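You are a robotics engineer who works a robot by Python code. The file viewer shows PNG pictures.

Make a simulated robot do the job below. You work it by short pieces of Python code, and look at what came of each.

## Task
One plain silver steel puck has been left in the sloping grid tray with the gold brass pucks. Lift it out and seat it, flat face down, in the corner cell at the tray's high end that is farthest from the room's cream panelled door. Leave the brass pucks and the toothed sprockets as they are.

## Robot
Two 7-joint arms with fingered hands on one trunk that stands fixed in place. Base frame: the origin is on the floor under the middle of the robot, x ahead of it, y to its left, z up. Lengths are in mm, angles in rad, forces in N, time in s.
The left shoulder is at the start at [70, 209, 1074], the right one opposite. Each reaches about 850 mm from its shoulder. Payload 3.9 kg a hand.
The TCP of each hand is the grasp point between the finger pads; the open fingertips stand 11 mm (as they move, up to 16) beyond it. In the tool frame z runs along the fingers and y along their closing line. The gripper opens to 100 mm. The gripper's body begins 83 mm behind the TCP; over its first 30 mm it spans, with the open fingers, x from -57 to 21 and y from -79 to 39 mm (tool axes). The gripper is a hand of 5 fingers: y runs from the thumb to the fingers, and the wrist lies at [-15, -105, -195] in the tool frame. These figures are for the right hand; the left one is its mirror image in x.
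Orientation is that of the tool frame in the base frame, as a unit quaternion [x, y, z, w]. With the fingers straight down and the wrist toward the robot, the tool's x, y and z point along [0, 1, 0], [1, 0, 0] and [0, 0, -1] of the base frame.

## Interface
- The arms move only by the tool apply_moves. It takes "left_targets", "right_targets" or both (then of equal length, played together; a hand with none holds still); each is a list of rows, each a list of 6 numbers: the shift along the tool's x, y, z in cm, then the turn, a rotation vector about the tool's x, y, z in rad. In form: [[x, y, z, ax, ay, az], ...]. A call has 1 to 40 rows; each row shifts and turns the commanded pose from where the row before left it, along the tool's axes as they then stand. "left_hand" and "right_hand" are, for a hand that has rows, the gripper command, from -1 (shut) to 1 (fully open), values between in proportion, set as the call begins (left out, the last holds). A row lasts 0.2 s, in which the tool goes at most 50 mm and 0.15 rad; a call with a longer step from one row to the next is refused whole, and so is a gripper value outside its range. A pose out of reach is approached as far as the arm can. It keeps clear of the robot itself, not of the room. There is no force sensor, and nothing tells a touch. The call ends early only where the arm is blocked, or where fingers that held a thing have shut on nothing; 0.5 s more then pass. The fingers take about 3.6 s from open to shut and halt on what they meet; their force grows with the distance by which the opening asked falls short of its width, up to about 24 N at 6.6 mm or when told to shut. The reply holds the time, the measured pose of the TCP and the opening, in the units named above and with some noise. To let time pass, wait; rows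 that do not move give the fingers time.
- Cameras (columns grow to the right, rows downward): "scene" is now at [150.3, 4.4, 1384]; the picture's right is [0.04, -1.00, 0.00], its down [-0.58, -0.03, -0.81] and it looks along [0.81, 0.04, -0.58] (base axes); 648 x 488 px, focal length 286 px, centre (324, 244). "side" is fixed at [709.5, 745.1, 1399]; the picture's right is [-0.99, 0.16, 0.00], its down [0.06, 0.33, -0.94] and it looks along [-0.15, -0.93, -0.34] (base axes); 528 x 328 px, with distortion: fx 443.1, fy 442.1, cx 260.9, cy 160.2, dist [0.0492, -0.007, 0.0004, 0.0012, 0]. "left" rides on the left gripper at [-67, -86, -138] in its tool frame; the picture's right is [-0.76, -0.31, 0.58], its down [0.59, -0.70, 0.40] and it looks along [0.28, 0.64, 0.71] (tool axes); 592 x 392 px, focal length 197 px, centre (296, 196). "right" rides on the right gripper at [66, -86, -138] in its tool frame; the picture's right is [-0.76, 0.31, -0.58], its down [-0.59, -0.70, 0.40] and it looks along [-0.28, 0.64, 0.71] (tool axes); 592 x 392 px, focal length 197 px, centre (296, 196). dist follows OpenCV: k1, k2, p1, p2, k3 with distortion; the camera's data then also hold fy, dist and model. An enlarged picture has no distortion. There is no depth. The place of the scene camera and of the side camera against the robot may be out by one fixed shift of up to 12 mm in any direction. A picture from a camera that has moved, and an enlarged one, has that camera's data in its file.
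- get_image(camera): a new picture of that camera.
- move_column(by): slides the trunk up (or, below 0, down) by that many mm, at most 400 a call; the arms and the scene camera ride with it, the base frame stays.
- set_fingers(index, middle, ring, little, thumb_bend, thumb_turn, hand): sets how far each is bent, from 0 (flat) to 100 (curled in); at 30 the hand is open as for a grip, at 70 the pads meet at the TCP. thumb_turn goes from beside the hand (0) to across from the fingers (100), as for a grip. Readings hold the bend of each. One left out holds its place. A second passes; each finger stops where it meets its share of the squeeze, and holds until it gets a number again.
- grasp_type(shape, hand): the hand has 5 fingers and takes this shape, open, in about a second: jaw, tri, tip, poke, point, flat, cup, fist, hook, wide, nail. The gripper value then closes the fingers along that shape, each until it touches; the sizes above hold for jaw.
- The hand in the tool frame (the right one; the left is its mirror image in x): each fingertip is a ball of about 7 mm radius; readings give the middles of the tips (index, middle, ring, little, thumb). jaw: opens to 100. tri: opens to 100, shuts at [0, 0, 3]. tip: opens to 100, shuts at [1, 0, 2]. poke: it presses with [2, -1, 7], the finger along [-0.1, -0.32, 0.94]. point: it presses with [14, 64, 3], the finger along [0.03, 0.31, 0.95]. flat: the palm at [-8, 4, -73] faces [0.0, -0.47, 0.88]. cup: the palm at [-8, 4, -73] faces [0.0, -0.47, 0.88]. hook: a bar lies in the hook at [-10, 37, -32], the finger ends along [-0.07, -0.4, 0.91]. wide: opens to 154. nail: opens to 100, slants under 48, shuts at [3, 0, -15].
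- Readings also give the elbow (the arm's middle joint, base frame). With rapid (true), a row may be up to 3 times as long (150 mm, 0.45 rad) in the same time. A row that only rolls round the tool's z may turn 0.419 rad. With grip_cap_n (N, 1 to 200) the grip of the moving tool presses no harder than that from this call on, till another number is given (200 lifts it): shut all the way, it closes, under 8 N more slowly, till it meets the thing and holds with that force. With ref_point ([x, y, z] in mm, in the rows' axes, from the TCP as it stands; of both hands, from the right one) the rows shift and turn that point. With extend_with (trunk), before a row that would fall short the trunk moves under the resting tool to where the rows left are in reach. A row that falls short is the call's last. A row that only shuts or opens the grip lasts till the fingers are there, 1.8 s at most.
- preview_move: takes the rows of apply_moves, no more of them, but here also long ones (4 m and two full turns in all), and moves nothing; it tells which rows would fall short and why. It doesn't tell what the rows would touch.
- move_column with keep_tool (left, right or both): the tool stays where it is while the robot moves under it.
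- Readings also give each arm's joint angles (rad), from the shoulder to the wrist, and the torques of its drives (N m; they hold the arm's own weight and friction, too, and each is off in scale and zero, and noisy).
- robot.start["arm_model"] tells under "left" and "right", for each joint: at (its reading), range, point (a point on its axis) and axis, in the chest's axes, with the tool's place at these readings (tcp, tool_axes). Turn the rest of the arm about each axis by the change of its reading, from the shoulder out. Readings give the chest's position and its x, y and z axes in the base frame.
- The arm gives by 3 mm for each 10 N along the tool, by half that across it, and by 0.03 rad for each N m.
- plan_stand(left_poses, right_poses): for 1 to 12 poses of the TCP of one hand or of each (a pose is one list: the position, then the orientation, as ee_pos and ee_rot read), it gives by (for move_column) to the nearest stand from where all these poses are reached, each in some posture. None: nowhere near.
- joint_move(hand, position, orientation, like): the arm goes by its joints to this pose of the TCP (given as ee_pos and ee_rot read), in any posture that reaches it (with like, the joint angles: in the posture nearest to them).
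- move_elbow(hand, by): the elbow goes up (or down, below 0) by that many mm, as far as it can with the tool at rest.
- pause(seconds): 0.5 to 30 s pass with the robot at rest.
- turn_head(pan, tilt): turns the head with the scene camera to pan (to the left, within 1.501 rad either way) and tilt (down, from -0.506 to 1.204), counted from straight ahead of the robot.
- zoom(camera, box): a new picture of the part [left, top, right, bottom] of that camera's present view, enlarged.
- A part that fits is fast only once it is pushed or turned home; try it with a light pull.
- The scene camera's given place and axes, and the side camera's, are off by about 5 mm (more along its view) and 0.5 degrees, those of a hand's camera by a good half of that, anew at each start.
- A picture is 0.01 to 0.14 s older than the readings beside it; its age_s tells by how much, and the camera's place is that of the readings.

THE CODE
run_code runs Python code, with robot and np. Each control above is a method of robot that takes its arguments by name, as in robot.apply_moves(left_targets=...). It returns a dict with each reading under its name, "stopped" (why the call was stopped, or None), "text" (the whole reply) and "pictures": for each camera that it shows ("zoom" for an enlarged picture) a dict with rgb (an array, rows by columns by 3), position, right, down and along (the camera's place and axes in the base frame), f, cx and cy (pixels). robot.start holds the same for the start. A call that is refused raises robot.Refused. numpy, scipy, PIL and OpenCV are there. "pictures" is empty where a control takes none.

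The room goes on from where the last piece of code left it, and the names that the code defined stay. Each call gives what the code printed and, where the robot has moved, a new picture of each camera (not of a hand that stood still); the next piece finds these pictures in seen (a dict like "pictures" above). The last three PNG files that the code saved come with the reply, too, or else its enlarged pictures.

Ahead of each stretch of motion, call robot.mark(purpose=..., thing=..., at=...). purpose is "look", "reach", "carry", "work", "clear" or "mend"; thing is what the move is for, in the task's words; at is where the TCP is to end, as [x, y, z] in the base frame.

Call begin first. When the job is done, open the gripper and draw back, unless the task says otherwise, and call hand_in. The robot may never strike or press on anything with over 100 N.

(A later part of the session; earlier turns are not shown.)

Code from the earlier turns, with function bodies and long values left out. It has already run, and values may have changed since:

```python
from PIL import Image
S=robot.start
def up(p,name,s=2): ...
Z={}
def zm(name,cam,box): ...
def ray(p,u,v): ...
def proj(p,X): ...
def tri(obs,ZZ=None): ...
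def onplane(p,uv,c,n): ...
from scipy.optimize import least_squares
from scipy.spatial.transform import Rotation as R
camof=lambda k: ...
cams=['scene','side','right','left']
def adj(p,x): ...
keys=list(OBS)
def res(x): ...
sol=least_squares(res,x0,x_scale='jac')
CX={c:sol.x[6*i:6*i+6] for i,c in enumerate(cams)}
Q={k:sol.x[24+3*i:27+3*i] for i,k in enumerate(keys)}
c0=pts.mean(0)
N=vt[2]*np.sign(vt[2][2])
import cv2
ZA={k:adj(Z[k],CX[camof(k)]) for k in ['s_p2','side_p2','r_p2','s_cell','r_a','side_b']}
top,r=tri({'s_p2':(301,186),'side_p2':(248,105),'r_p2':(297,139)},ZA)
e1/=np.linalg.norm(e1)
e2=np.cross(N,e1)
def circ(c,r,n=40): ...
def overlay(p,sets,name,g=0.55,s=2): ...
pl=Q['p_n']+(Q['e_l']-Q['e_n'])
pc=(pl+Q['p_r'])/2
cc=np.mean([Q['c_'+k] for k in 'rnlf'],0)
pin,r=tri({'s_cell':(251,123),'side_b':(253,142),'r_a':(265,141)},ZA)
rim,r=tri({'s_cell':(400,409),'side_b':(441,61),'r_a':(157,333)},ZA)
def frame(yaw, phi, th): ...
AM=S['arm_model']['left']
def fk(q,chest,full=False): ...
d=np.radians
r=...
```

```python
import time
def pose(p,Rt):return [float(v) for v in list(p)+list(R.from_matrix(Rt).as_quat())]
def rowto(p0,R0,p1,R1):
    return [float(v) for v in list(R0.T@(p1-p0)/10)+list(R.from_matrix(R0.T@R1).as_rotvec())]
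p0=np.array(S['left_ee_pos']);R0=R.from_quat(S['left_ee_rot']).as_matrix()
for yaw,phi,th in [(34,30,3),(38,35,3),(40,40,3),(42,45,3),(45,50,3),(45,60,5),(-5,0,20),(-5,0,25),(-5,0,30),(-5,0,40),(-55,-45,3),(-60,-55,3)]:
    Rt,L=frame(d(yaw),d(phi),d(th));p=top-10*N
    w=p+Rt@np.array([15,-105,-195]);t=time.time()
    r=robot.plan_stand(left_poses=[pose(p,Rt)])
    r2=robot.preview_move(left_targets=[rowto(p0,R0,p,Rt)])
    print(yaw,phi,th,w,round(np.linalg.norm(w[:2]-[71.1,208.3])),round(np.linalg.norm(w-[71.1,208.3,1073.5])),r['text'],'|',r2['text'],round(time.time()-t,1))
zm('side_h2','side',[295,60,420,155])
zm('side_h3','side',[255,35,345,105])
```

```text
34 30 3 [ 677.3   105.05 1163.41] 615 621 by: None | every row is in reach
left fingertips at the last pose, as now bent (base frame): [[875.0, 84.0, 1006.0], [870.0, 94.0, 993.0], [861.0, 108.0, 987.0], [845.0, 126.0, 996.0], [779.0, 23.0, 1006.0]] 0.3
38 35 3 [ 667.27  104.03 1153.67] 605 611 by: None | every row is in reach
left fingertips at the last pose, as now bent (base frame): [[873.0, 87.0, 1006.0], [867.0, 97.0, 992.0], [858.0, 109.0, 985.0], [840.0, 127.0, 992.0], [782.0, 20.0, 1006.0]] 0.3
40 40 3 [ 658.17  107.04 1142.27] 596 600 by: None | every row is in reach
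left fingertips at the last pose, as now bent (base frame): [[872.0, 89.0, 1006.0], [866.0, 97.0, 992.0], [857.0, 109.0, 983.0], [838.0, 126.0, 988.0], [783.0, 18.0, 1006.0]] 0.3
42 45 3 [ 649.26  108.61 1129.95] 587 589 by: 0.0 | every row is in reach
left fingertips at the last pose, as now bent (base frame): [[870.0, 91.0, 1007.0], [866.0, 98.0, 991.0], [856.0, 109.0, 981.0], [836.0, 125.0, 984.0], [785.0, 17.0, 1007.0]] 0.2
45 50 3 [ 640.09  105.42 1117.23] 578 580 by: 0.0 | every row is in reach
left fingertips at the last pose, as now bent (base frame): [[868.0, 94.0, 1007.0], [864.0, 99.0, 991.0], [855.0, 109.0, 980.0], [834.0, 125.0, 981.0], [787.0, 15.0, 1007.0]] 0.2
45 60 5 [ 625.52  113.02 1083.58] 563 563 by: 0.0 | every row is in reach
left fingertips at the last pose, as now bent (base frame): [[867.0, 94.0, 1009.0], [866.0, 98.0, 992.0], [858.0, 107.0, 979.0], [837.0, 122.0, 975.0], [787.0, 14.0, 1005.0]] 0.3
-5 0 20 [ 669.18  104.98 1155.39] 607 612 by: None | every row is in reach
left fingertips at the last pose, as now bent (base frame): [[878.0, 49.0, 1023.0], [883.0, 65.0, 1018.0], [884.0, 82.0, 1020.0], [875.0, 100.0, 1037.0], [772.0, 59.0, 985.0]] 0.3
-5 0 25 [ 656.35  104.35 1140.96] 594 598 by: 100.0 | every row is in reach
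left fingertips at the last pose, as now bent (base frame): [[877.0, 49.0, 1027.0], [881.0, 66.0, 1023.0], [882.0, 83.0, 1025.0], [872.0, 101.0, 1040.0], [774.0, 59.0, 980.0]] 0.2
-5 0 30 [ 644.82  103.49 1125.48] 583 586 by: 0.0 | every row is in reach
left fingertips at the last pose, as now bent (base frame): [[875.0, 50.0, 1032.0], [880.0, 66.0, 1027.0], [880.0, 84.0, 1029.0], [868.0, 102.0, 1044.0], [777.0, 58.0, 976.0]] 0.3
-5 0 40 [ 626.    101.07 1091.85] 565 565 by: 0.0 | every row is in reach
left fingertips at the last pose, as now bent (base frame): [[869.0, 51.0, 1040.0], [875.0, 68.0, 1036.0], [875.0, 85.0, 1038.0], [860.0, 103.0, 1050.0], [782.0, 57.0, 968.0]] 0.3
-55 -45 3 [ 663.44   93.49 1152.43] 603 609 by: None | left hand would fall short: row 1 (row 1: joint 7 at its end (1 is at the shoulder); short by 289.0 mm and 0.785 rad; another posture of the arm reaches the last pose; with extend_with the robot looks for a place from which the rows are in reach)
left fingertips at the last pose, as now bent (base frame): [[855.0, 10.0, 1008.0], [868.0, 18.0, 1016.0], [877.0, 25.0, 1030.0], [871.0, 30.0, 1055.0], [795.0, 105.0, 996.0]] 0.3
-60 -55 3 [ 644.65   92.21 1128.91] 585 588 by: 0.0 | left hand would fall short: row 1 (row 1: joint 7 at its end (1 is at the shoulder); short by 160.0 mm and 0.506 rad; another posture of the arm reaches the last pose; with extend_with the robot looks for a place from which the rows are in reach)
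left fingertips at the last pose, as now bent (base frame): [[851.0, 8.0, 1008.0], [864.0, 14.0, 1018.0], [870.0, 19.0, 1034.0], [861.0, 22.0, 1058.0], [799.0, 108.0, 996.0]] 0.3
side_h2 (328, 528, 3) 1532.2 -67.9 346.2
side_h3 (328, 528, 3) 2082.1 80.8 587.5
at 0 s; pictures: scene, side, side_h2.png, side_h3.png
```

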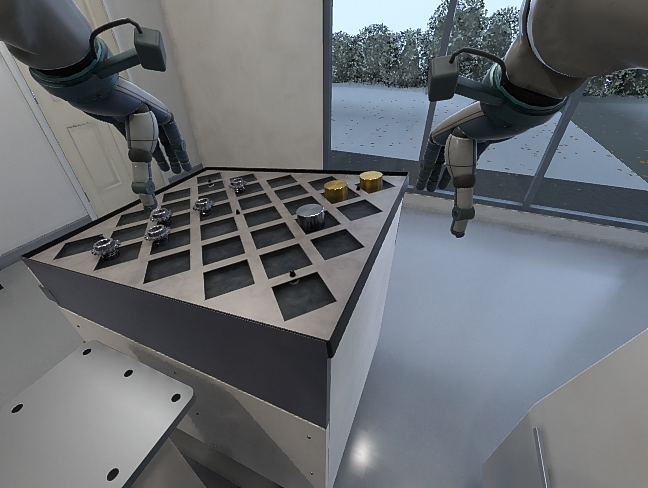

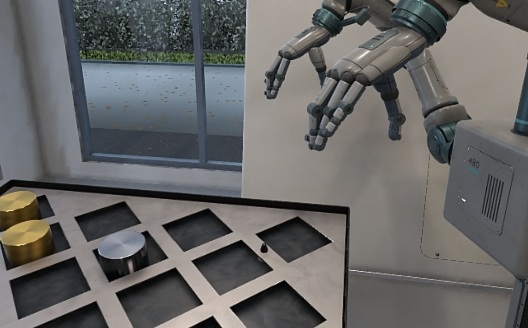

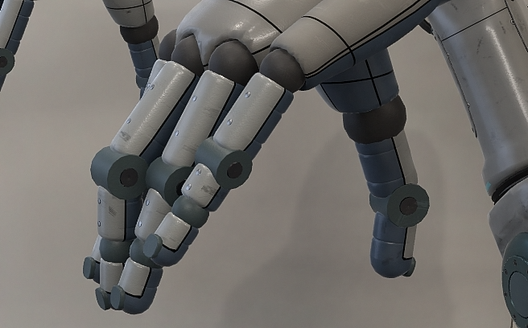

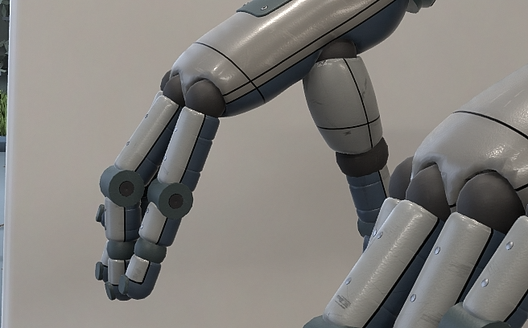

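```python
def toolcam(p,pos,quat):
    Rm=R.from_quat(quat).as_matrix();q=dict(p);q['position']=Rm.T@(np.array(p['position'])-pos)
    for a in('right','down','along'):q[a]=Rm.T@np.array(p[a])
    return q
T={}
T['h3']=toolcam(adj(Z['side_h3'],CX['side']),S['right_ee_pos'],S['right_ee_rot'])
T['rh']=toolcam(adj(Z['s_rh'],CX['scene']),S['right_ee_pos'],S['right_ee_rot'])
T['h2']=toolcam(adj(Z['side_h2'],CX['side']),S['left_ee_pos'],S['left_ee_rot'])
T['lh']=toolcam(adj(Z['s_lh'],CX['scene']),S['left_ee_pos'],S['left_ee_rot'])
for nm,o in {'R idx MCP':{'h3':(205,97),'rh':(160,172)},'R idx PIP':{'h3':(171,201),'rh':(141,252)},'R idx DIP':{'h3':(150,250),'rh':(127,289)},'R idx tip':{'h3':(138,284),'rh':(119,315)},
 'L th MCP':{'h2':(374,122),'lh':(265,280)},'L th IP':{'h2':(399,204),'lh':(275,377)},'L th tip':{'h2':(389,260),'lh':(300,430)}}.items():
    print(nm,*tri(o,T))
overlay(T['h2'],[(np.array(S['left_fingertips']),(255,0,0))],'o1.png',0.8)
overlay(T['lh'],[(np.array(S['left_fingertips']),(255,0,0))],'o2.png',0.8)
overlay(T['rh'],[(np.array(S['right_fingertips']),(255,0,0))],'o3.png',0.8)
```

```text
R idx MCP [  9.28  29.02 -77.3 ] {'h3': [0.8, 4.2], 'rh': [1.2, -4.3]}
R idx PIP [  4.42  42.3  -35.82] {'h3': [-0.3, -0.8], 'rh': [-0.4, 0.9]}
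R idx DIP [  3.54  50.99 -14.73] {'h3': [-0.1, 0.1], 'rh': [-0.1, -0.0]}
R idx tip [ 2.68 55.77  0.38] {'h3': [0.4, 1.2], 'rh': [0.3, -1.0]}
L th MCP [ -4.92 -45.01 -51.29] {'h2': [-2.1, -2.6], 'lh': [-1.4, 3.0]}
L th IP [ -3.63 -58.9  -18.8 ] {'h2': [-0.5, -0.4], 'lh': [-0.4, 0.6]}
L th tip [ -5.56 -58.78   4.07] {'h2': [0.4, 0.4], 'lh': [0.4, -0.4]}
at 0 s; pictures: o1.png, o2.png, o3.png
```

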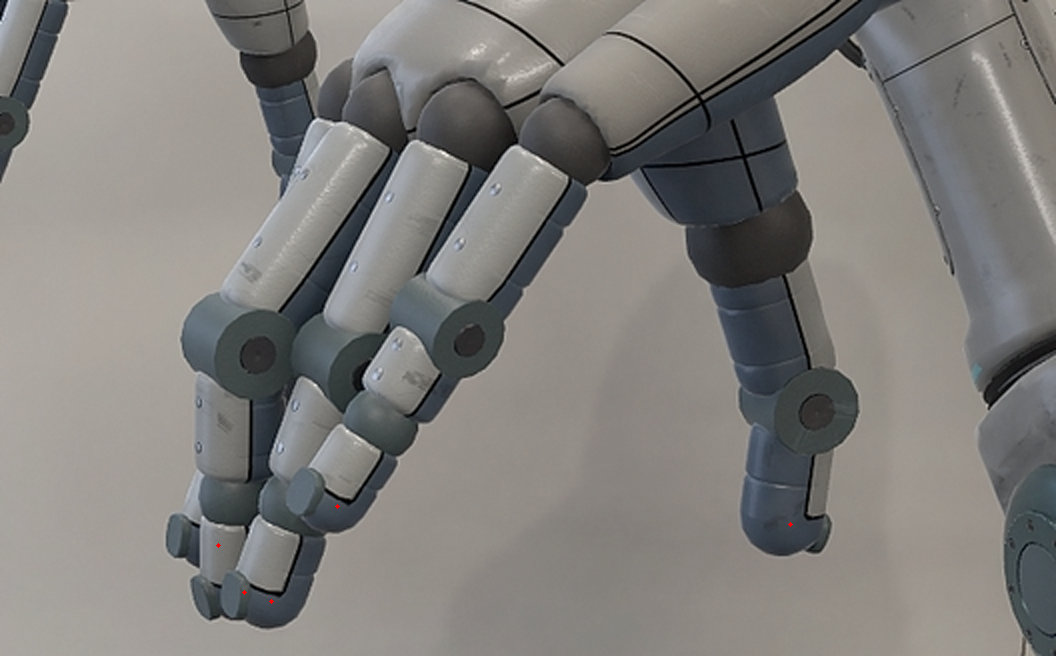

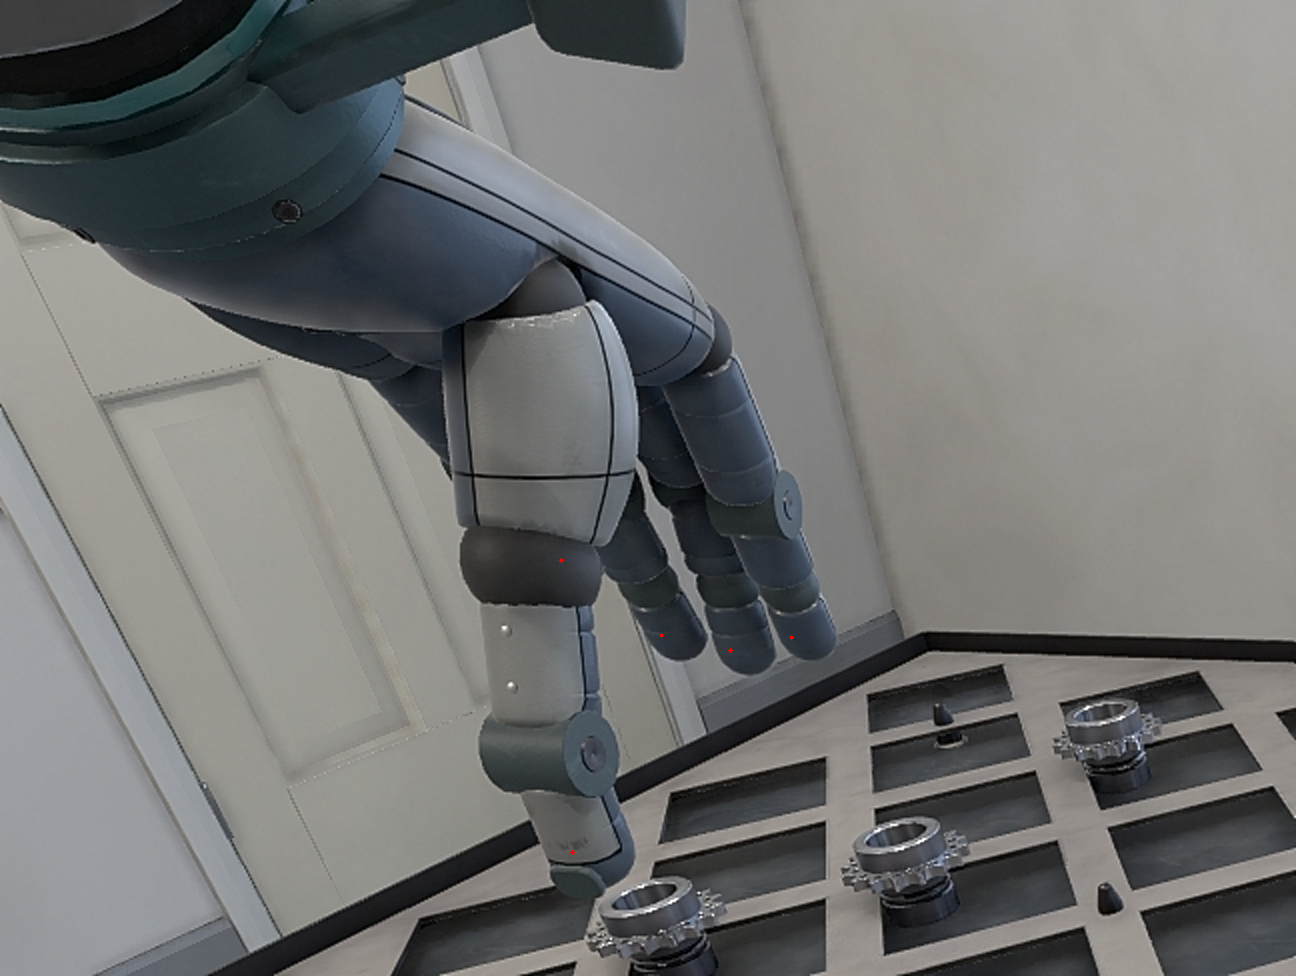

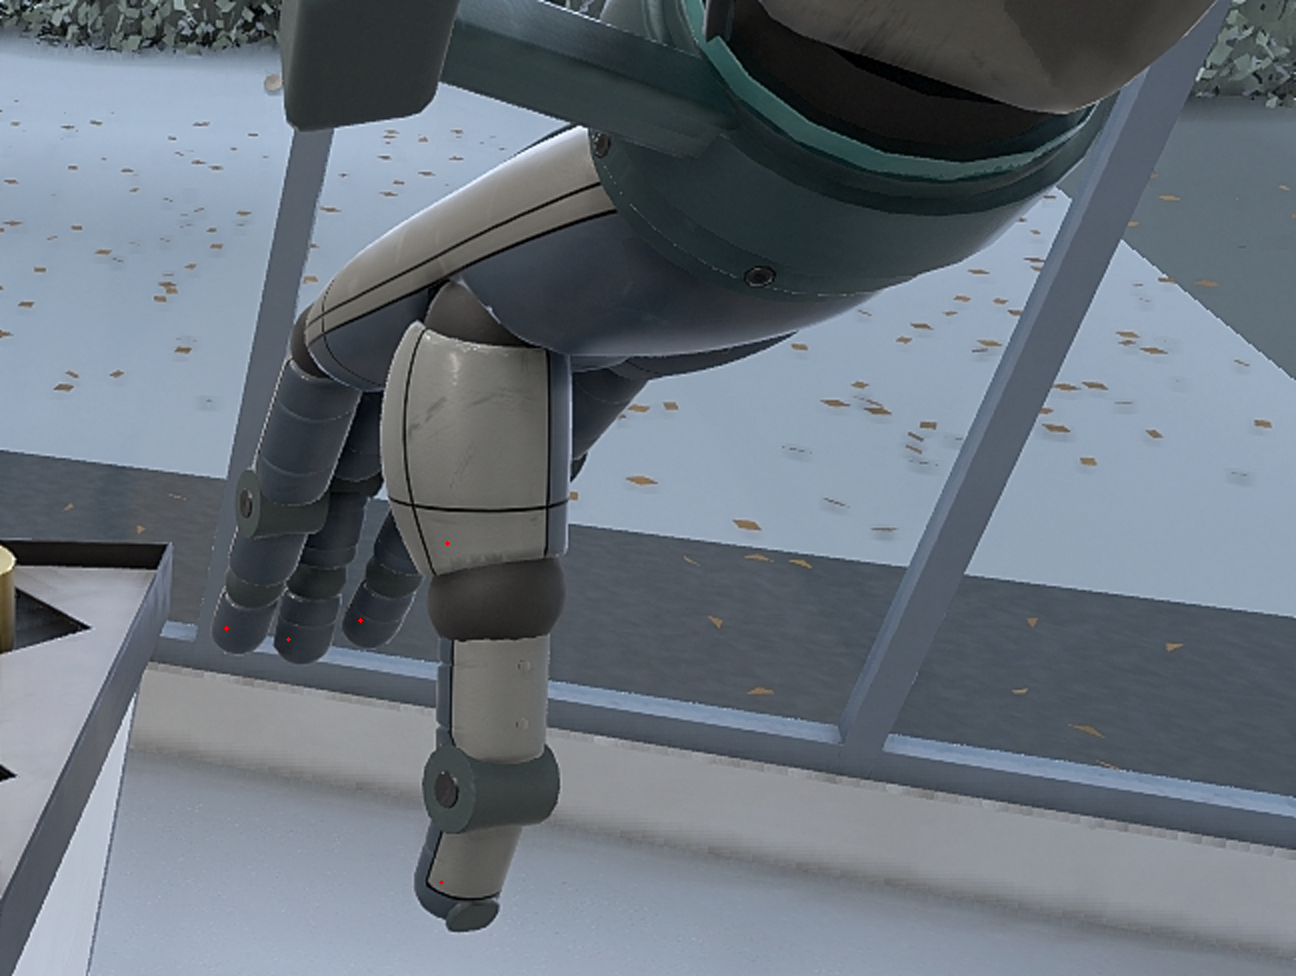

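```python
def tipsW(r,h):
    return np.array(r[h+'_ee_pos'])+np.array(r[h+'_fingertips'])@R.from_quat(r[h+'_ee_rot']).as_matrix().T
TL,TR=tipsW(S,'left'),tipsW(S,'right')
KN=[('s_lh',TL[0],(404,316.5)),('s_lh',TL[1],(372.5,323.5)),('s_lh',TL[2],(339,316.5)),
('s_rh',TR[0],(119,314.5)),('s_rh',TR[1],(150,319)),('s_rh',TR[2],(184.5,311)),
('side_h2',TL[4],(390,259)),('side_h2',TL[2],(136,298)),('side_h3',TR[0],(137,284))]
def res2(x):
    r=list(res(x));cx={c:x[6*i:6*i+6] for i,c in enumerate(cams)}
    for k,X,uv in KN:r+=list((proj(adj(Z[k],cx[camof(k)]),X)-uv)/2.0)
    return np.array(r)
sol=least_squares(res2,sol.x,x_scale='jac')
CX={c:sol.x[6*i:6*i+6] for i,c in enumerate(cams)}
for c in cams: print(c,CX[c][:3],np.degrees(CX[c][3:]))
print(np.sqrt(np.mean(sol.fun**2)),sol.fun[-18:]*2)
Q={k:sol.x[24+3*i:27+3*i] for i,k in enumerate(keys)}
pts=np.array([v for k,v in Q.items() if '_' in k])
c0=pts.mean(0);u,s,vt=np.linalg.svd(pts-c0);N=vt[2]*np.sign(vt[2][2]);print(c0,N.tolist(),np.degrees(np.arccos(N[2])))
e1=Q['g_r']-Q['c_r'];e1-=N*(e1@N);e1/=np.linalg.norm(e1);e2=np.cross(N,e1)
ZA={k:adj(Z[k],CX[camof(k)]) for k in ['s_p2','side_p2','r_p2','s_cell','r_a','side_b']}
top,r=tri({'s_p2':(301,186),'side_p2':(248,105),'r_p2':(297,139)},ZA);print('top',top,r,(top-c0)@N)
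cc=np.mean([Q['c_'+k] for k in 'rnlf'],0);print('cell',cc)
pin,r=tri({'s_cell':(251,123),'side_b':(253,142),'r_a':(265,141)},ZA)
base=top-N*((top-c0)@N)
Rg,Lg=frame(d(39),d(34),d(1))
pg=base+28*N-4*Lg[:,0]
w=pg+Rg@np.array([15,-105,-195]);print('pg',pg,'wrist',w,np.linalg.norm(w-[71.1,208.3,1073.5]),np.linalg.norm(w-[71.1,208.3,1173.5]))
tp=pg+np.array(S['left_fingertips'])@Rg.T;print((tp-base)@Lg*[1,1,-1])
dst=cc+13*e2;pp=pg+dst-base
for dz in (0,100):
    o=np.array([0,0,dz])
    W=[(p0,R0)]+[(p-o,Rg) for p in [pg-70*Rg[:,2],pg,pg+45*N,pp+50*N,pp,pp+100*N]]
    print(dz,robot.preview_move(left_targets=[rowto(*W[i],*W[i+1]) for i in range(len(W)-1)])['text'])
```

```text
scene [-12.43  -4.13   8.81] [-0.17 -0.14 -0.44]
side [-4.27  1.78 -2.21] [-0.02  0.03 -0.05]
right [ 2.26  1.95 -1.4 ] [ 0.22  0.   -0.22]
left [-2.67  3.08  1.31] [-0.05  0.06  0.2 ]
0.6643359730771652 [-1.34  1.14 -0.27  0.76 -1.01  0.03 -0.55 -0.69 -0.52  0.71  0.75 -1.12  0.72  0.2  -2.36 -0.91  1.54  0.65]
[713.84   7.92 990.97] [0.04479827298170785, 0.11777850939301583, 0.9920288995099971] 7.2391183797249
top [ 826.39   62.12 1014.59] {'s_p2': [0.6, 0.1], 'side_p2': [-0.3, 0.1], 'r_p2': [-0.7, -0.5]} 34.85656549000476
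cell [529.38  54.8  993.66]
pg [ 828.59   58.21 1008.04] wrist [ 675.44  103.49 1162.21] 619.7468833876501 613.4683233415349
[[ -8.89  55.24  31.9 ]
 [  3.05  56.76  19.41]
 [ 19.1   58.57  13.2 ]
 [ 43.83  53.81  21.88]
 [ -5.37 -57.65  24.42]]
0 left hand would fall short: row 3 (row 3: the arm is stretched; short by 9.0 mm and 0.0 rad; another posture of the arm reaches the last pose; with extend_with the robot looks for a place from which the rows are in reach)
left fingertips at the last pose, as now bent (base frame): [[589.0, 109.0, 1118.0], [582.0, 118.0, 1104.0], [573.0, 130.0, 1097.0], [555.0, 148.0, 1105.0], [499.0, 40.0, 1122.0]]
100 every row is in reach
left fingertips at the last pose, as now bent (base frame): [[589.0, 109.0, 1018.0], [583.0, 118.0, 1004.0], [573.0, 131.0, 997.0], [555.0, 148.0, 1005.0], [499.0, 40.0, 1022.0]]
at 0 s; pictures: scene, side
```

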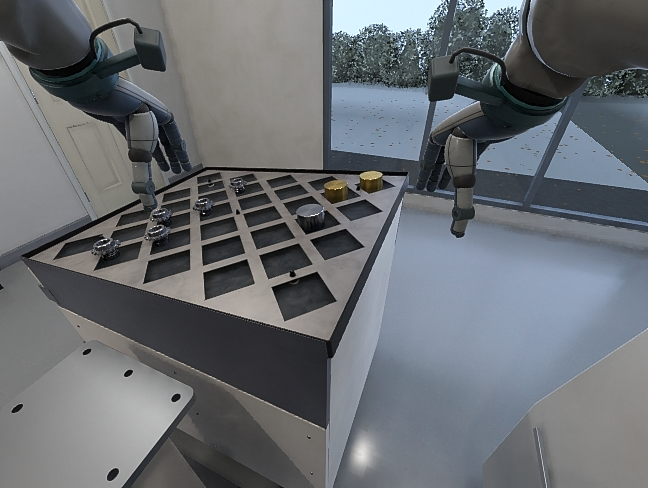

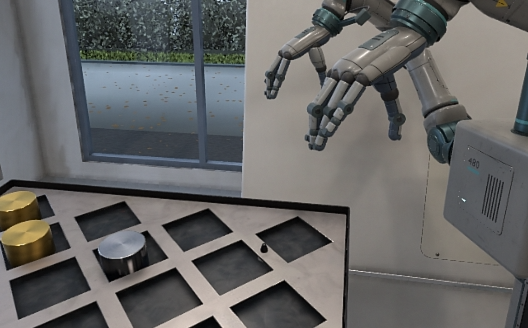

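```python
from scipy.spatial.transform import Slerp
def meas(r):return np.array(r['left_ee_pos']),R.from_quat(r['left_ee_rot']).as_matrix()
def ease(n):
    t=np.arange(1,n+1)/n;return (1-np.cos(np.pi*t))/2
def bez(C,s):
    C=[np.asarray(c,float) for c in C]
    while len(C)>1:C=[(1-s)*a+s*b for a,b in zip(C[:-1],C[1:])]
    return C[0]
def path(C,Ra,Rb,n):
    ss=np.linspace(0,1,200);X=np.array([bez(C,s) for s in ss]);L=np.r_[0,np.cumsum(np.linalg.norm(np.diff(X,axis=0),axis=1))]
    sl=Slerp([0,1],R.from_matrix([Ra,Rb]))
    return [(bez(C,np.interp(s*L[-1],L,ss)),sl(min(s,1)).as_matrix()) for s in ease(n)]
def rows(cur,W):
    W=[cur]+W;return [rowto(*W[i],*W[i+1]) for i in range(len(W)-1)]
def show(r):
    for k in r:
        if k.startswith('left') or k in('t','stopped','chest position'):print(k,r[k])
pre=pg+55*N
pv=robot.preview_move(left_targets=[rowto(p0,R0,p0-[0,0,100],R0),rowto(p0-[0,0,100],R0,pre-[0,0,100],Rg)])['text'];print(pv)
assert pv.startswith('every row')
robot.mark(purpose='reach',thing='silver steel puck',at=pg.tolist())
r=robot.move_column(by=100,keep_tool='left');show(r)
assert not r['stopped']
cur=meas(r)
W=path([cur[0],pre+np.array([-70,30,70]),pre],cur[1],Rg,16)
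rw=rows(cur,W);pv=robot.preview_move(left_targets=rw)['text'];print(pv)
assert pv.startswith('every row')
r=robot.apply_moves(left_targets=rw,left_hand=1);cur=W[-1];show(r)
m=meas(r);print('err',m[0]-cur[0],np.degrees(R.from_matrix(cur[1].T@m[1]).as_rotvec()))
r_pre=r
```

```text
every row is in reach
left fingertips at the last pose, as now bent (base frame): [[878.0, 95.0, 961.0], [871.0, 104.0, 948.0], [862.0, 116.0, 940.0], [844.0, 134.0, 948.0], [788.0, 26.0, 965.0]]
stopped None
t 2.0
left_ee_pos [496.4, 224.8, 1233.8]
left_ee_rot [0.676, 0.737, 0.0, 0.002]
left_width 99.9
left_shape jaw
left_bend [30.0, 30.0, 30.0, 30.0, 30.0, 98.0]
left_fingertips [[-5.7, 55.3, 0.3], [11.2, 56.6, 4.0], [28.0, 58.3, 0.2], [43.6, 53.7, -20.9], [0.3, -57.7, 2.9]]
left_joint angles [2.813, 1.005, 0.901, 1.916, 1.286, 1.639, -2.78]
left_joint torques [9.8, -6.63, 6.96, -5.19, -0.71, -0.64, -0.07]
left_elbow [143.4, 439.9, 1333.7]
chest position [-0.4, 0.2, 1173.4]
every row is in reach
left fingertips at the last pose, as now bent (base frame): [[877.0, 95.0, 1061.0], [871.0, 104.0, 1047.0], [861.0, 116.0, 1040.0], [843.0, 134.0, 1048.0], [787.0, 26.0, 1065.0]]
stopped None
t 5.7
left_ee_pos [830.9, 64.1, 1062.6]
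left_ee_rot [0.396, 0.86, -0.178, 0.268]
left_width 99.9
left_shape jaw
left_bend [30.0, 30.0, 30.0, 30.0, 30.0, 98.0]
left_fingertips [[-5.7, 55.3, 0.3], [11.2, 56.6, 4.0], [28.0, 58.3, 0.2], [43.6, 53.7, -20.9], [0.3, -57.7, 2.9]]
left_joint angles [1.74, 0.101, 1.213, 0.525, 1.363, 0.932, -1.929]
left_joint torques [22.68, 0.46, 3.58, -4.07, -0.58, -0.89, -0.21]
left_elbow [358.1, 211.5, 1212.1]
left joints allow a turn about the tool's z of [0.698, 0.0]
chest position [0.3, 0.9, 1173.9]
err [-0.16 -0.59 -0.  ] [ 0.07  0.46 -0.15]
at 6 s; pictures: scene, right, left, side
```

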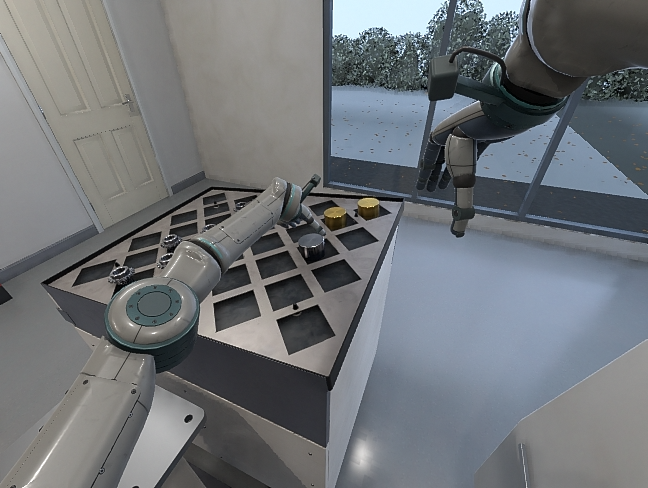

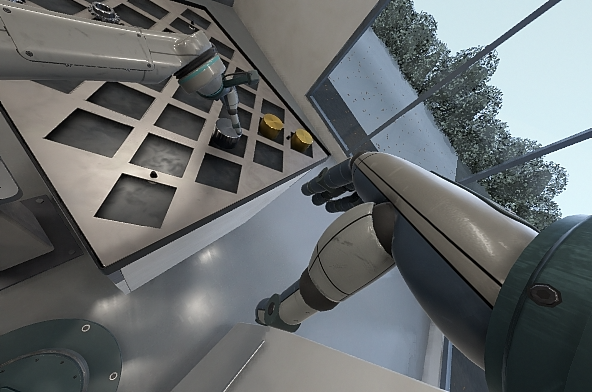

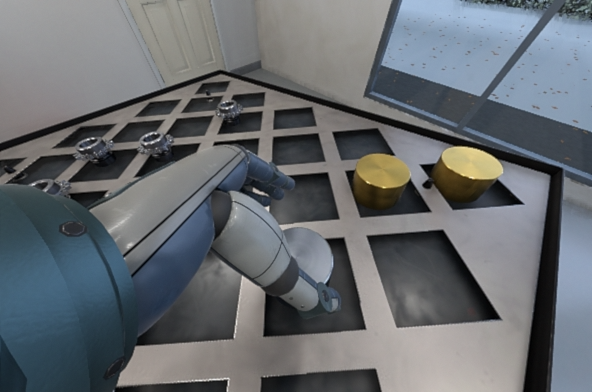

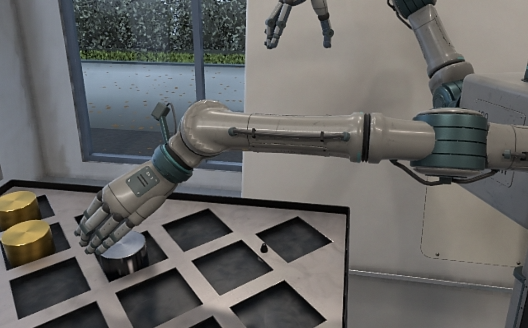

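```python
def cal(p,cam):
    s=S['pictures'][cam];A0=np.c_[s['right'],s['down'],s['along']];A1=np.c_[p['right'],p['down'],p['along']]
    M=A1@A0.T
    return adj(p,np.r_[M@CX[cam][:3],M@CX[cam][3:]])
def zc(cam,box):return cal(robot.zoom(camera=cam,box=box)['pictures']['zoom'],cam)
tl=tipsW(r,'left')
sets=[(tl,(255,0,0)),(circ(top,38),(0,255,0)),(pts,(0,200,255)),(np.array([Q['b1'],Q['b2']]),(255,0,255))]
A=zc('side',[45,185,205,290]);overlay(A,sets,'o1.png',0.8)
B=zc('left',[220,140,520,340]);overlay(B,sets,'o2.png',0.8)
C=zc('scene',[265,185,375,270]);overlay(C,sets,'o3.png',0.8)
```

```text
at 6 s; pictures: o1.png, o2.png, o3.png
```

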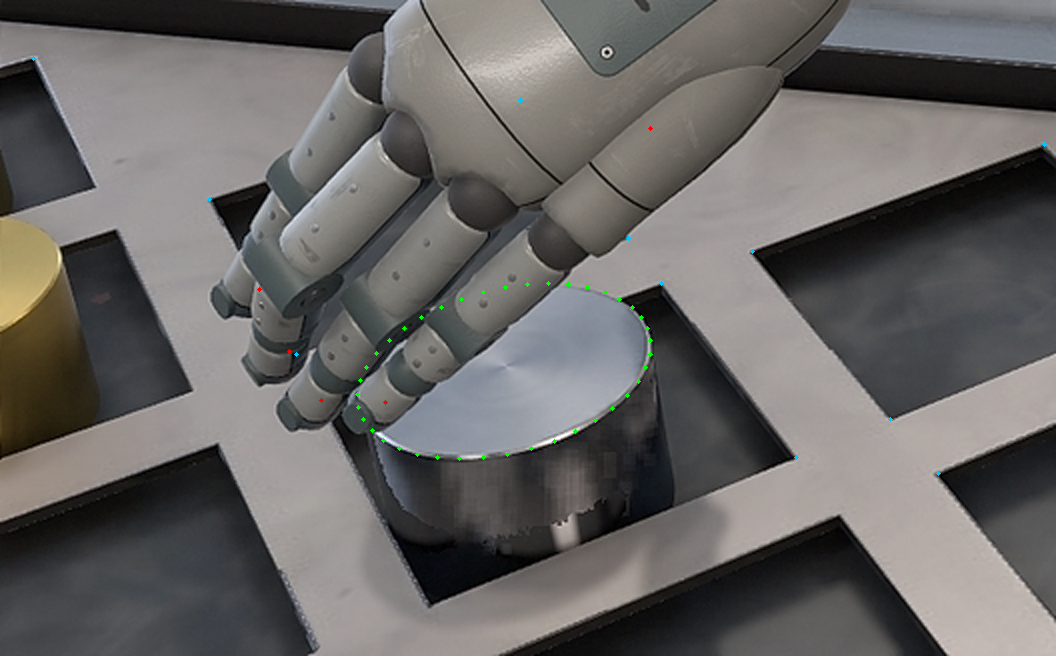

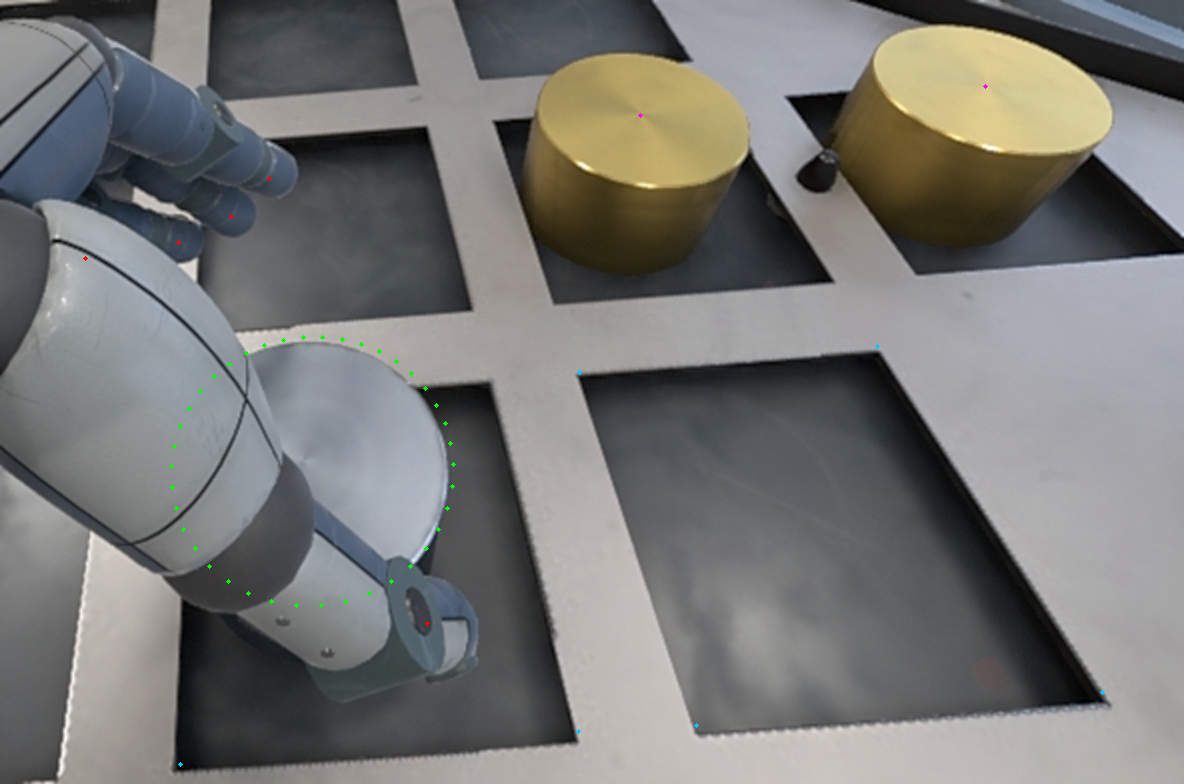

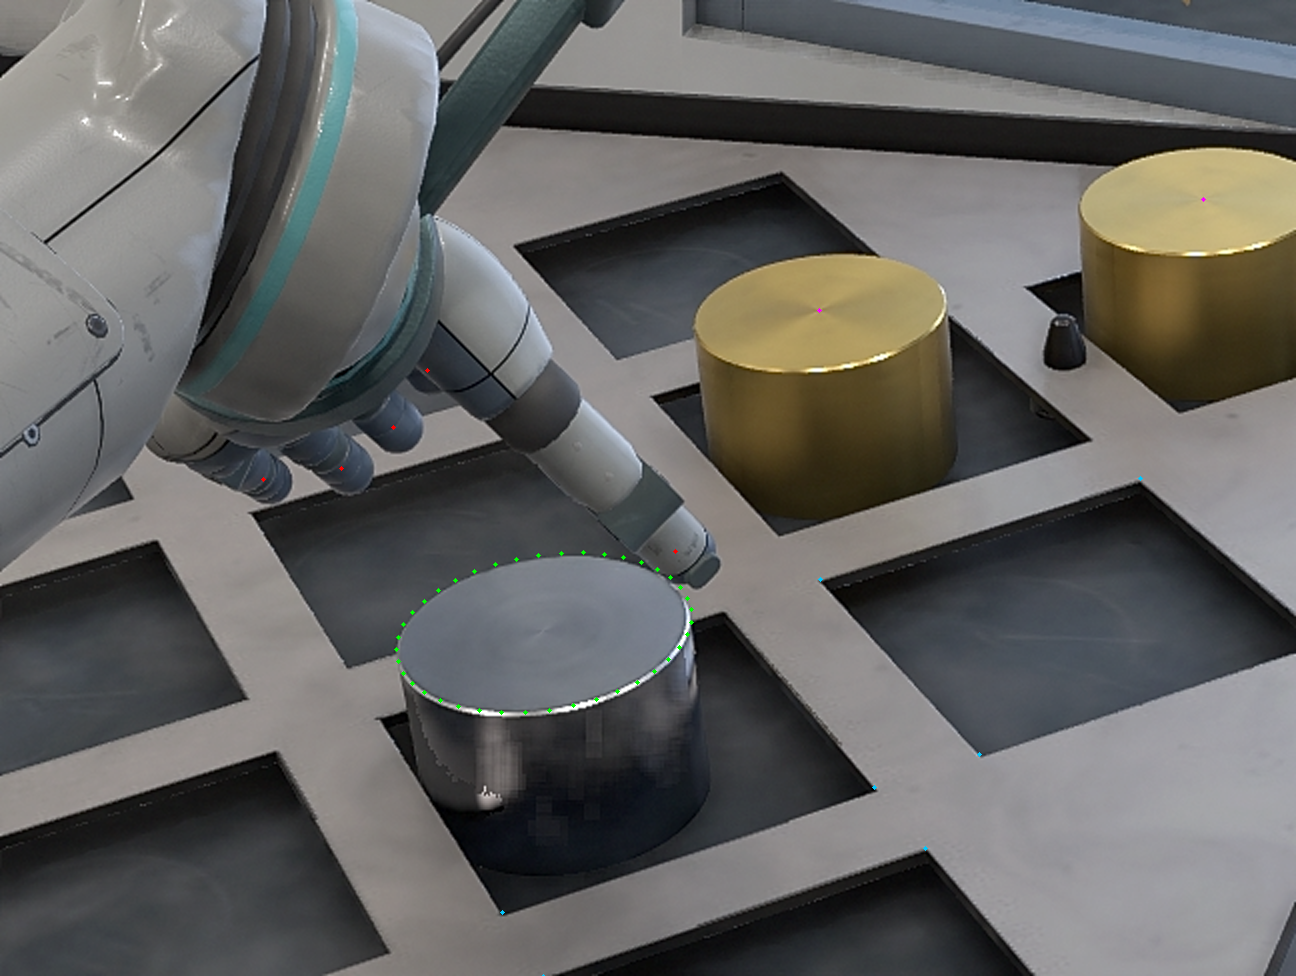

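```python
pg=base+27*N-2.5*Lg[:,0]
robot.mark(purpose='reach',thing='silver steel puck',at=pg.tolist())
W=path([cur[0],pg],cur[1],Rg,6)
r=robot.apply_moves(left_targets=rows(cur,W));cur=W[-1];show(r)
m=meas(r);print('err',m[0]-cur[0],np.degrees(R.from_matrix(cur[1].T@m[1]).as_rotvec()))
r_open=r
assert not r['stopped'] and np.linalg.norm(m[0]-cur[0])<3
r=robot.apply_moves(left_targets=[[0]*6],left_hand=-1);show(r)
m=meas(r);print('err',m[0]-cur[0],np.degrees(R.from_matrix(cur[1].T@m[1]).as_rotvec()))
r_shut=r
tl=tipsW(r,'left');print((tl-base)@Lg*[1,1,-1])
sets=[(tl,(255,0,0)),(circ(top,38),(0,255,0))]
A=zc('side',[45,195,205,300]);overlay(A,sets,'o1.png',0.8)
B=zc('left',[200,140,460,340]);overlay(B,sets,'o2.png',0.8)
C=zc('scene',[265,195,375,280]);overlay(C,sets,'o3.png',0.8)
```

```text
stopped None
t 7.1
left_ee_pos [829.0, 59.0, 1005.8]
left_ee_rot [0.396, 0.86, -0.178, 0.269]
left_width 99.9
left_shape jaw
left_bend [30.0, 30.0, 30.0, 30.0, 30.0, 98.0]
left_fingertips [[-5.7, 55.3, 0.3], [11.2, 56.6, 4.0], [28.0, 58.3, 0.2], [43.6, 53.7, -20.9], [0.3, -57.7, 2.9]]
left_joint angles [1.674, 0.124, 1.178, 0.595, 1.311, 0.834, -1.792]
left_joint torques [21.91, -0.06, 4.33, -3.72, -0.55, -0.8, -0.17]
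left_elbow [359.9, 217.7, 1192.4]
left joints allow a turn about the tool's z of [0.524, -0.175]
chest position [0.4, 0.9, 1173.9]
err [ 1.39 -0.25 -1.15] [ 0.03  0.36 -0.12]
stopped None
t 9.0
left_ee_pos [827.1, 56.9, 1007.6]
left_ee_rot [0.397, 0.859, -0.177, 0.269]
left_width 72.6
left_shape jaw
left_bend [40.0, 41.0, 42.0, 42.0, 43.0, 99.0]
left_fingertips [[-6.0, 44.8, 2.5], [12.5, 43.4, 3.8], [27.3, 42.7, 1.7], [43.3, 43.2, -15.3], [0.3, -38.2, 2.9]]
left_joint angles [1.676, 0.124, 1.176, 0.6, 1.307, 0.834, -1.787]
left_joint torques [21.86, 1.8, 3.99, -4.92, -0.69, -0.76, -0.15]
left_elbow [359.9, 217.7, 1192.4]
left joints allow a turn about the tool's z of [0.524, -0.175]
chest position [-0.4, -0.2, 1173.7]
err [-0.51 -2.35  0.65] [-0.02  0.39  0.05]
[[-10.45  42.84  29.4 ]
 [  4.23  41.66  18.05]
 [ 17.72  41.08  11.6 ]
 [ 40.46  41.5   16.91]
 [ -5.38 -40.07  24.07]]
at 9 s; pictures: scene, left, side, o1.png, o2.png, o3.png
```

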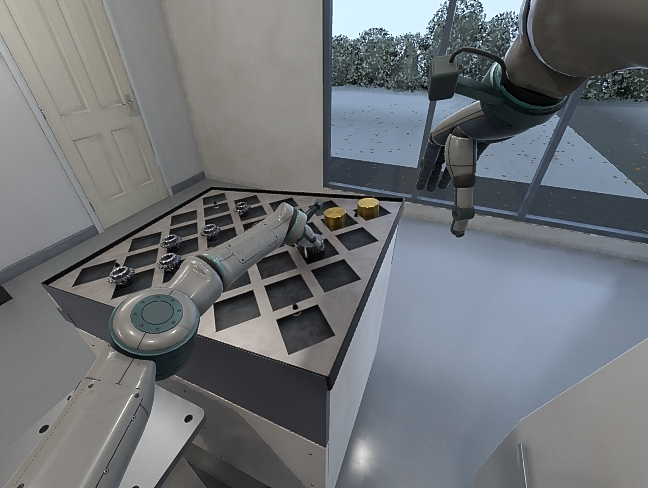

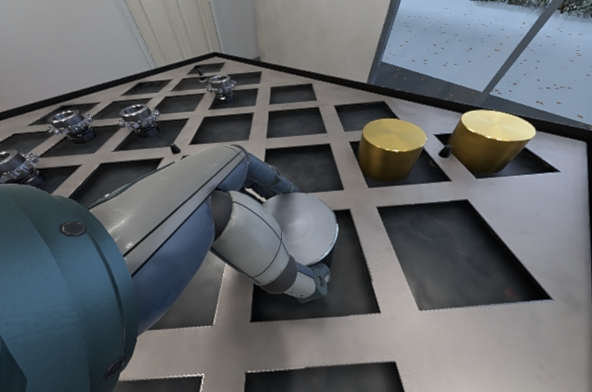

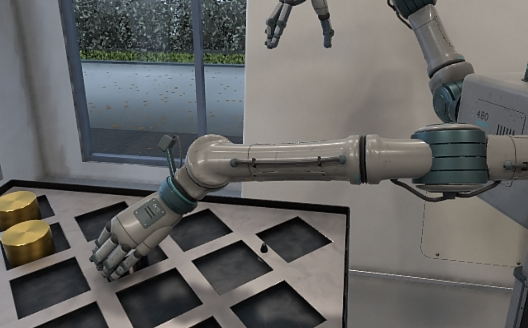

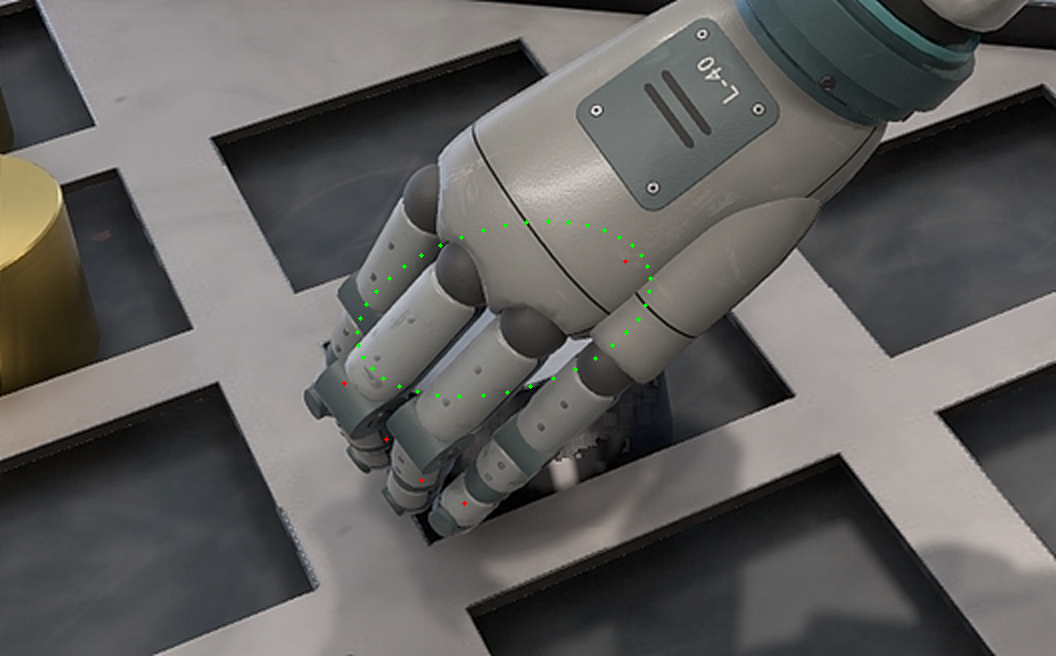

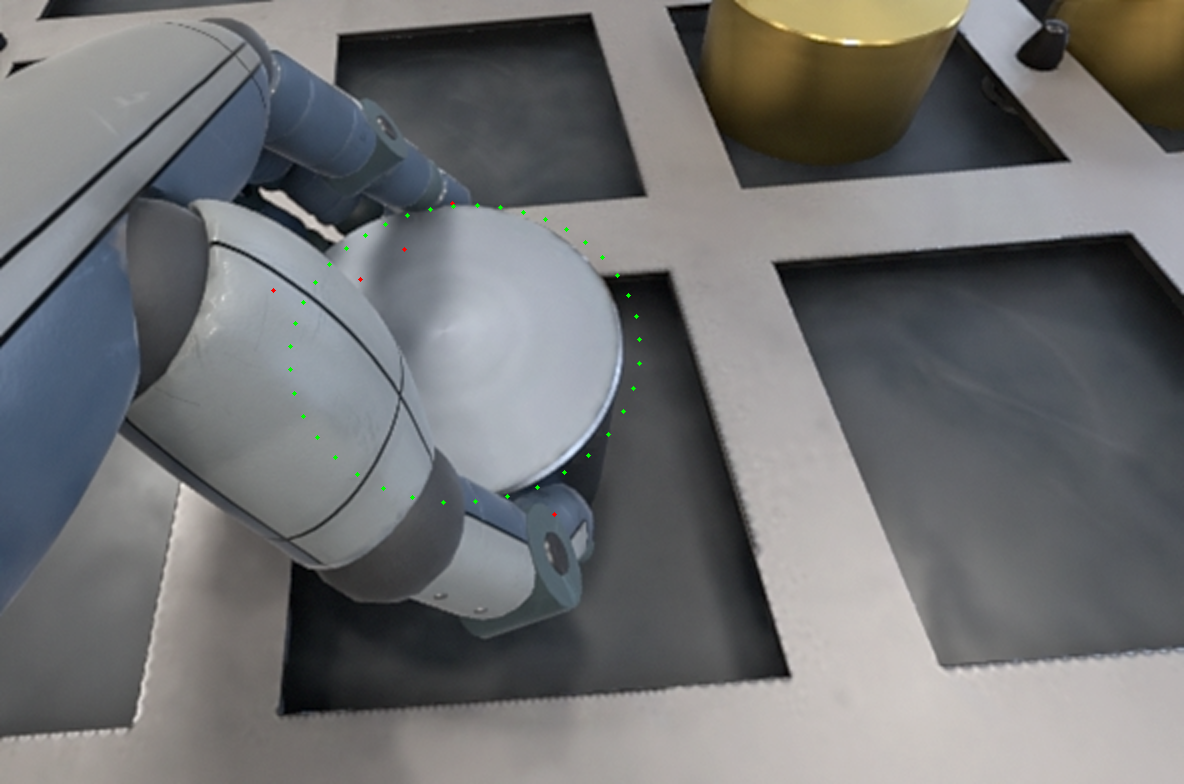

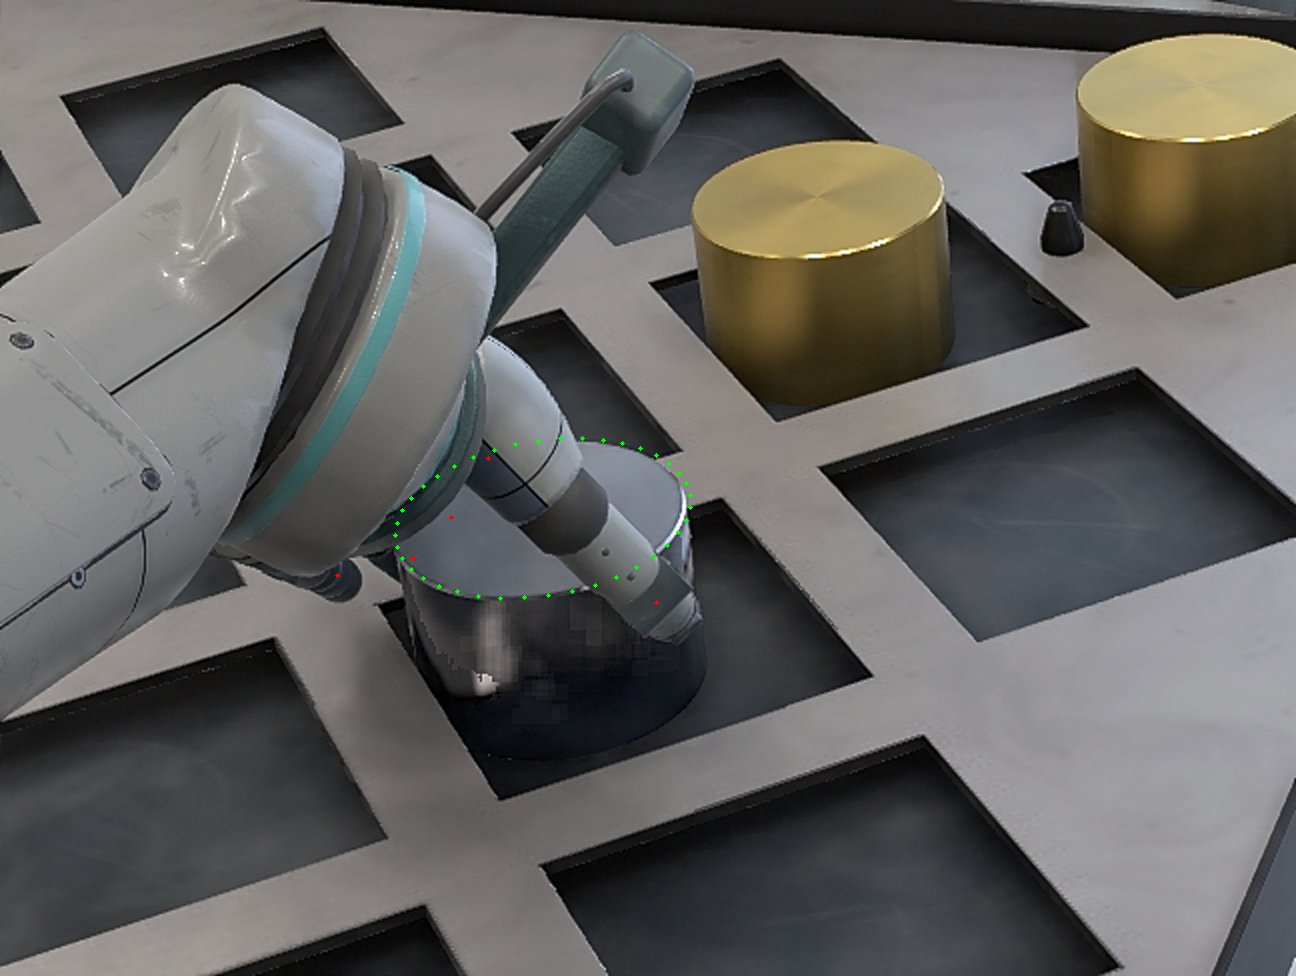

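```python
B_shut=B
pp=pg+dst-base
robot.mark(purpose='carry',thing='silver steel puck',at=pp.tolist())
W=path([cur[0],cur[0]+10*N-4*e2,cur[0]+50*N-4*e2],cur[1],Rg,8)
r=robot.apply_moves(left_targets=rows(cur,W));cur=W[-1];show(r)
m=meas(r);print('err',m[0]-cur[0],np.degrees(R.from_matrix(cur[1].T@m[1]).as_rotvec()))
r_lift=r
ms=meas(r_shut)
def carried(X,m):return (X-ms[0])@ms[1]@m[1].T+m[0]
tl=tipsW(r,'left')
sets=[(tl,(255,0,0)),(carried(circ(top,38),m),(0,255,0)),(carried(circ(top-50*N,38),m),(0,200,255))]
A=zc('side',[45,185,205,290]);overlay(A,sets,'o1.png',0.7)
B=zc('left',[200,140,460,340]);overlay(B,sets,'o2.png',0.8)
C=zc('scene',[265,185,375,270]);overlay(C,sets,'o3.png',0.7)
```

```text
stopped stopped in row 7 (left hand): the held thing left the tool; the commanded pose is now the measured one
t 10.9
left_ee_pos [828.6, 60.7, 1048.8]
left_ee_rot [0.396, 0.86, -0.178, 0.269]
left_width 30.9
left_shape jaw
left_bend [54.0, 59.0, 53.0, 50.0, 55.0, 100.0]
left_fingertips [[-6.1, 25.9, 3.7], [10.8, 20.8, 4.1], [28.2, 27.7, 0.2], [42.2, 34.2, -13.8], [-0.2, -26.2, 3.7]]
left_joint angles [1.737, 0.124, 1.196, 0.586, 1.337, 0.906, -1.862]
left_joint torques [21.21, -0.33, 4.14, -3.71, -0.54, -0.76, -0.18]
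left_elbow [357.1, 217.8, 1208.4]
left joints allow a turn about the tool's z of [0.698, -0.175]
chest position [-0.4, 0.3, 1173.7]
err [ 0.15 -0.73 -8.26] [ 0.03  0.36 -0.12]
at 12 s; pictures: scene, left, side, o1.png, o2.png, o3.png
```

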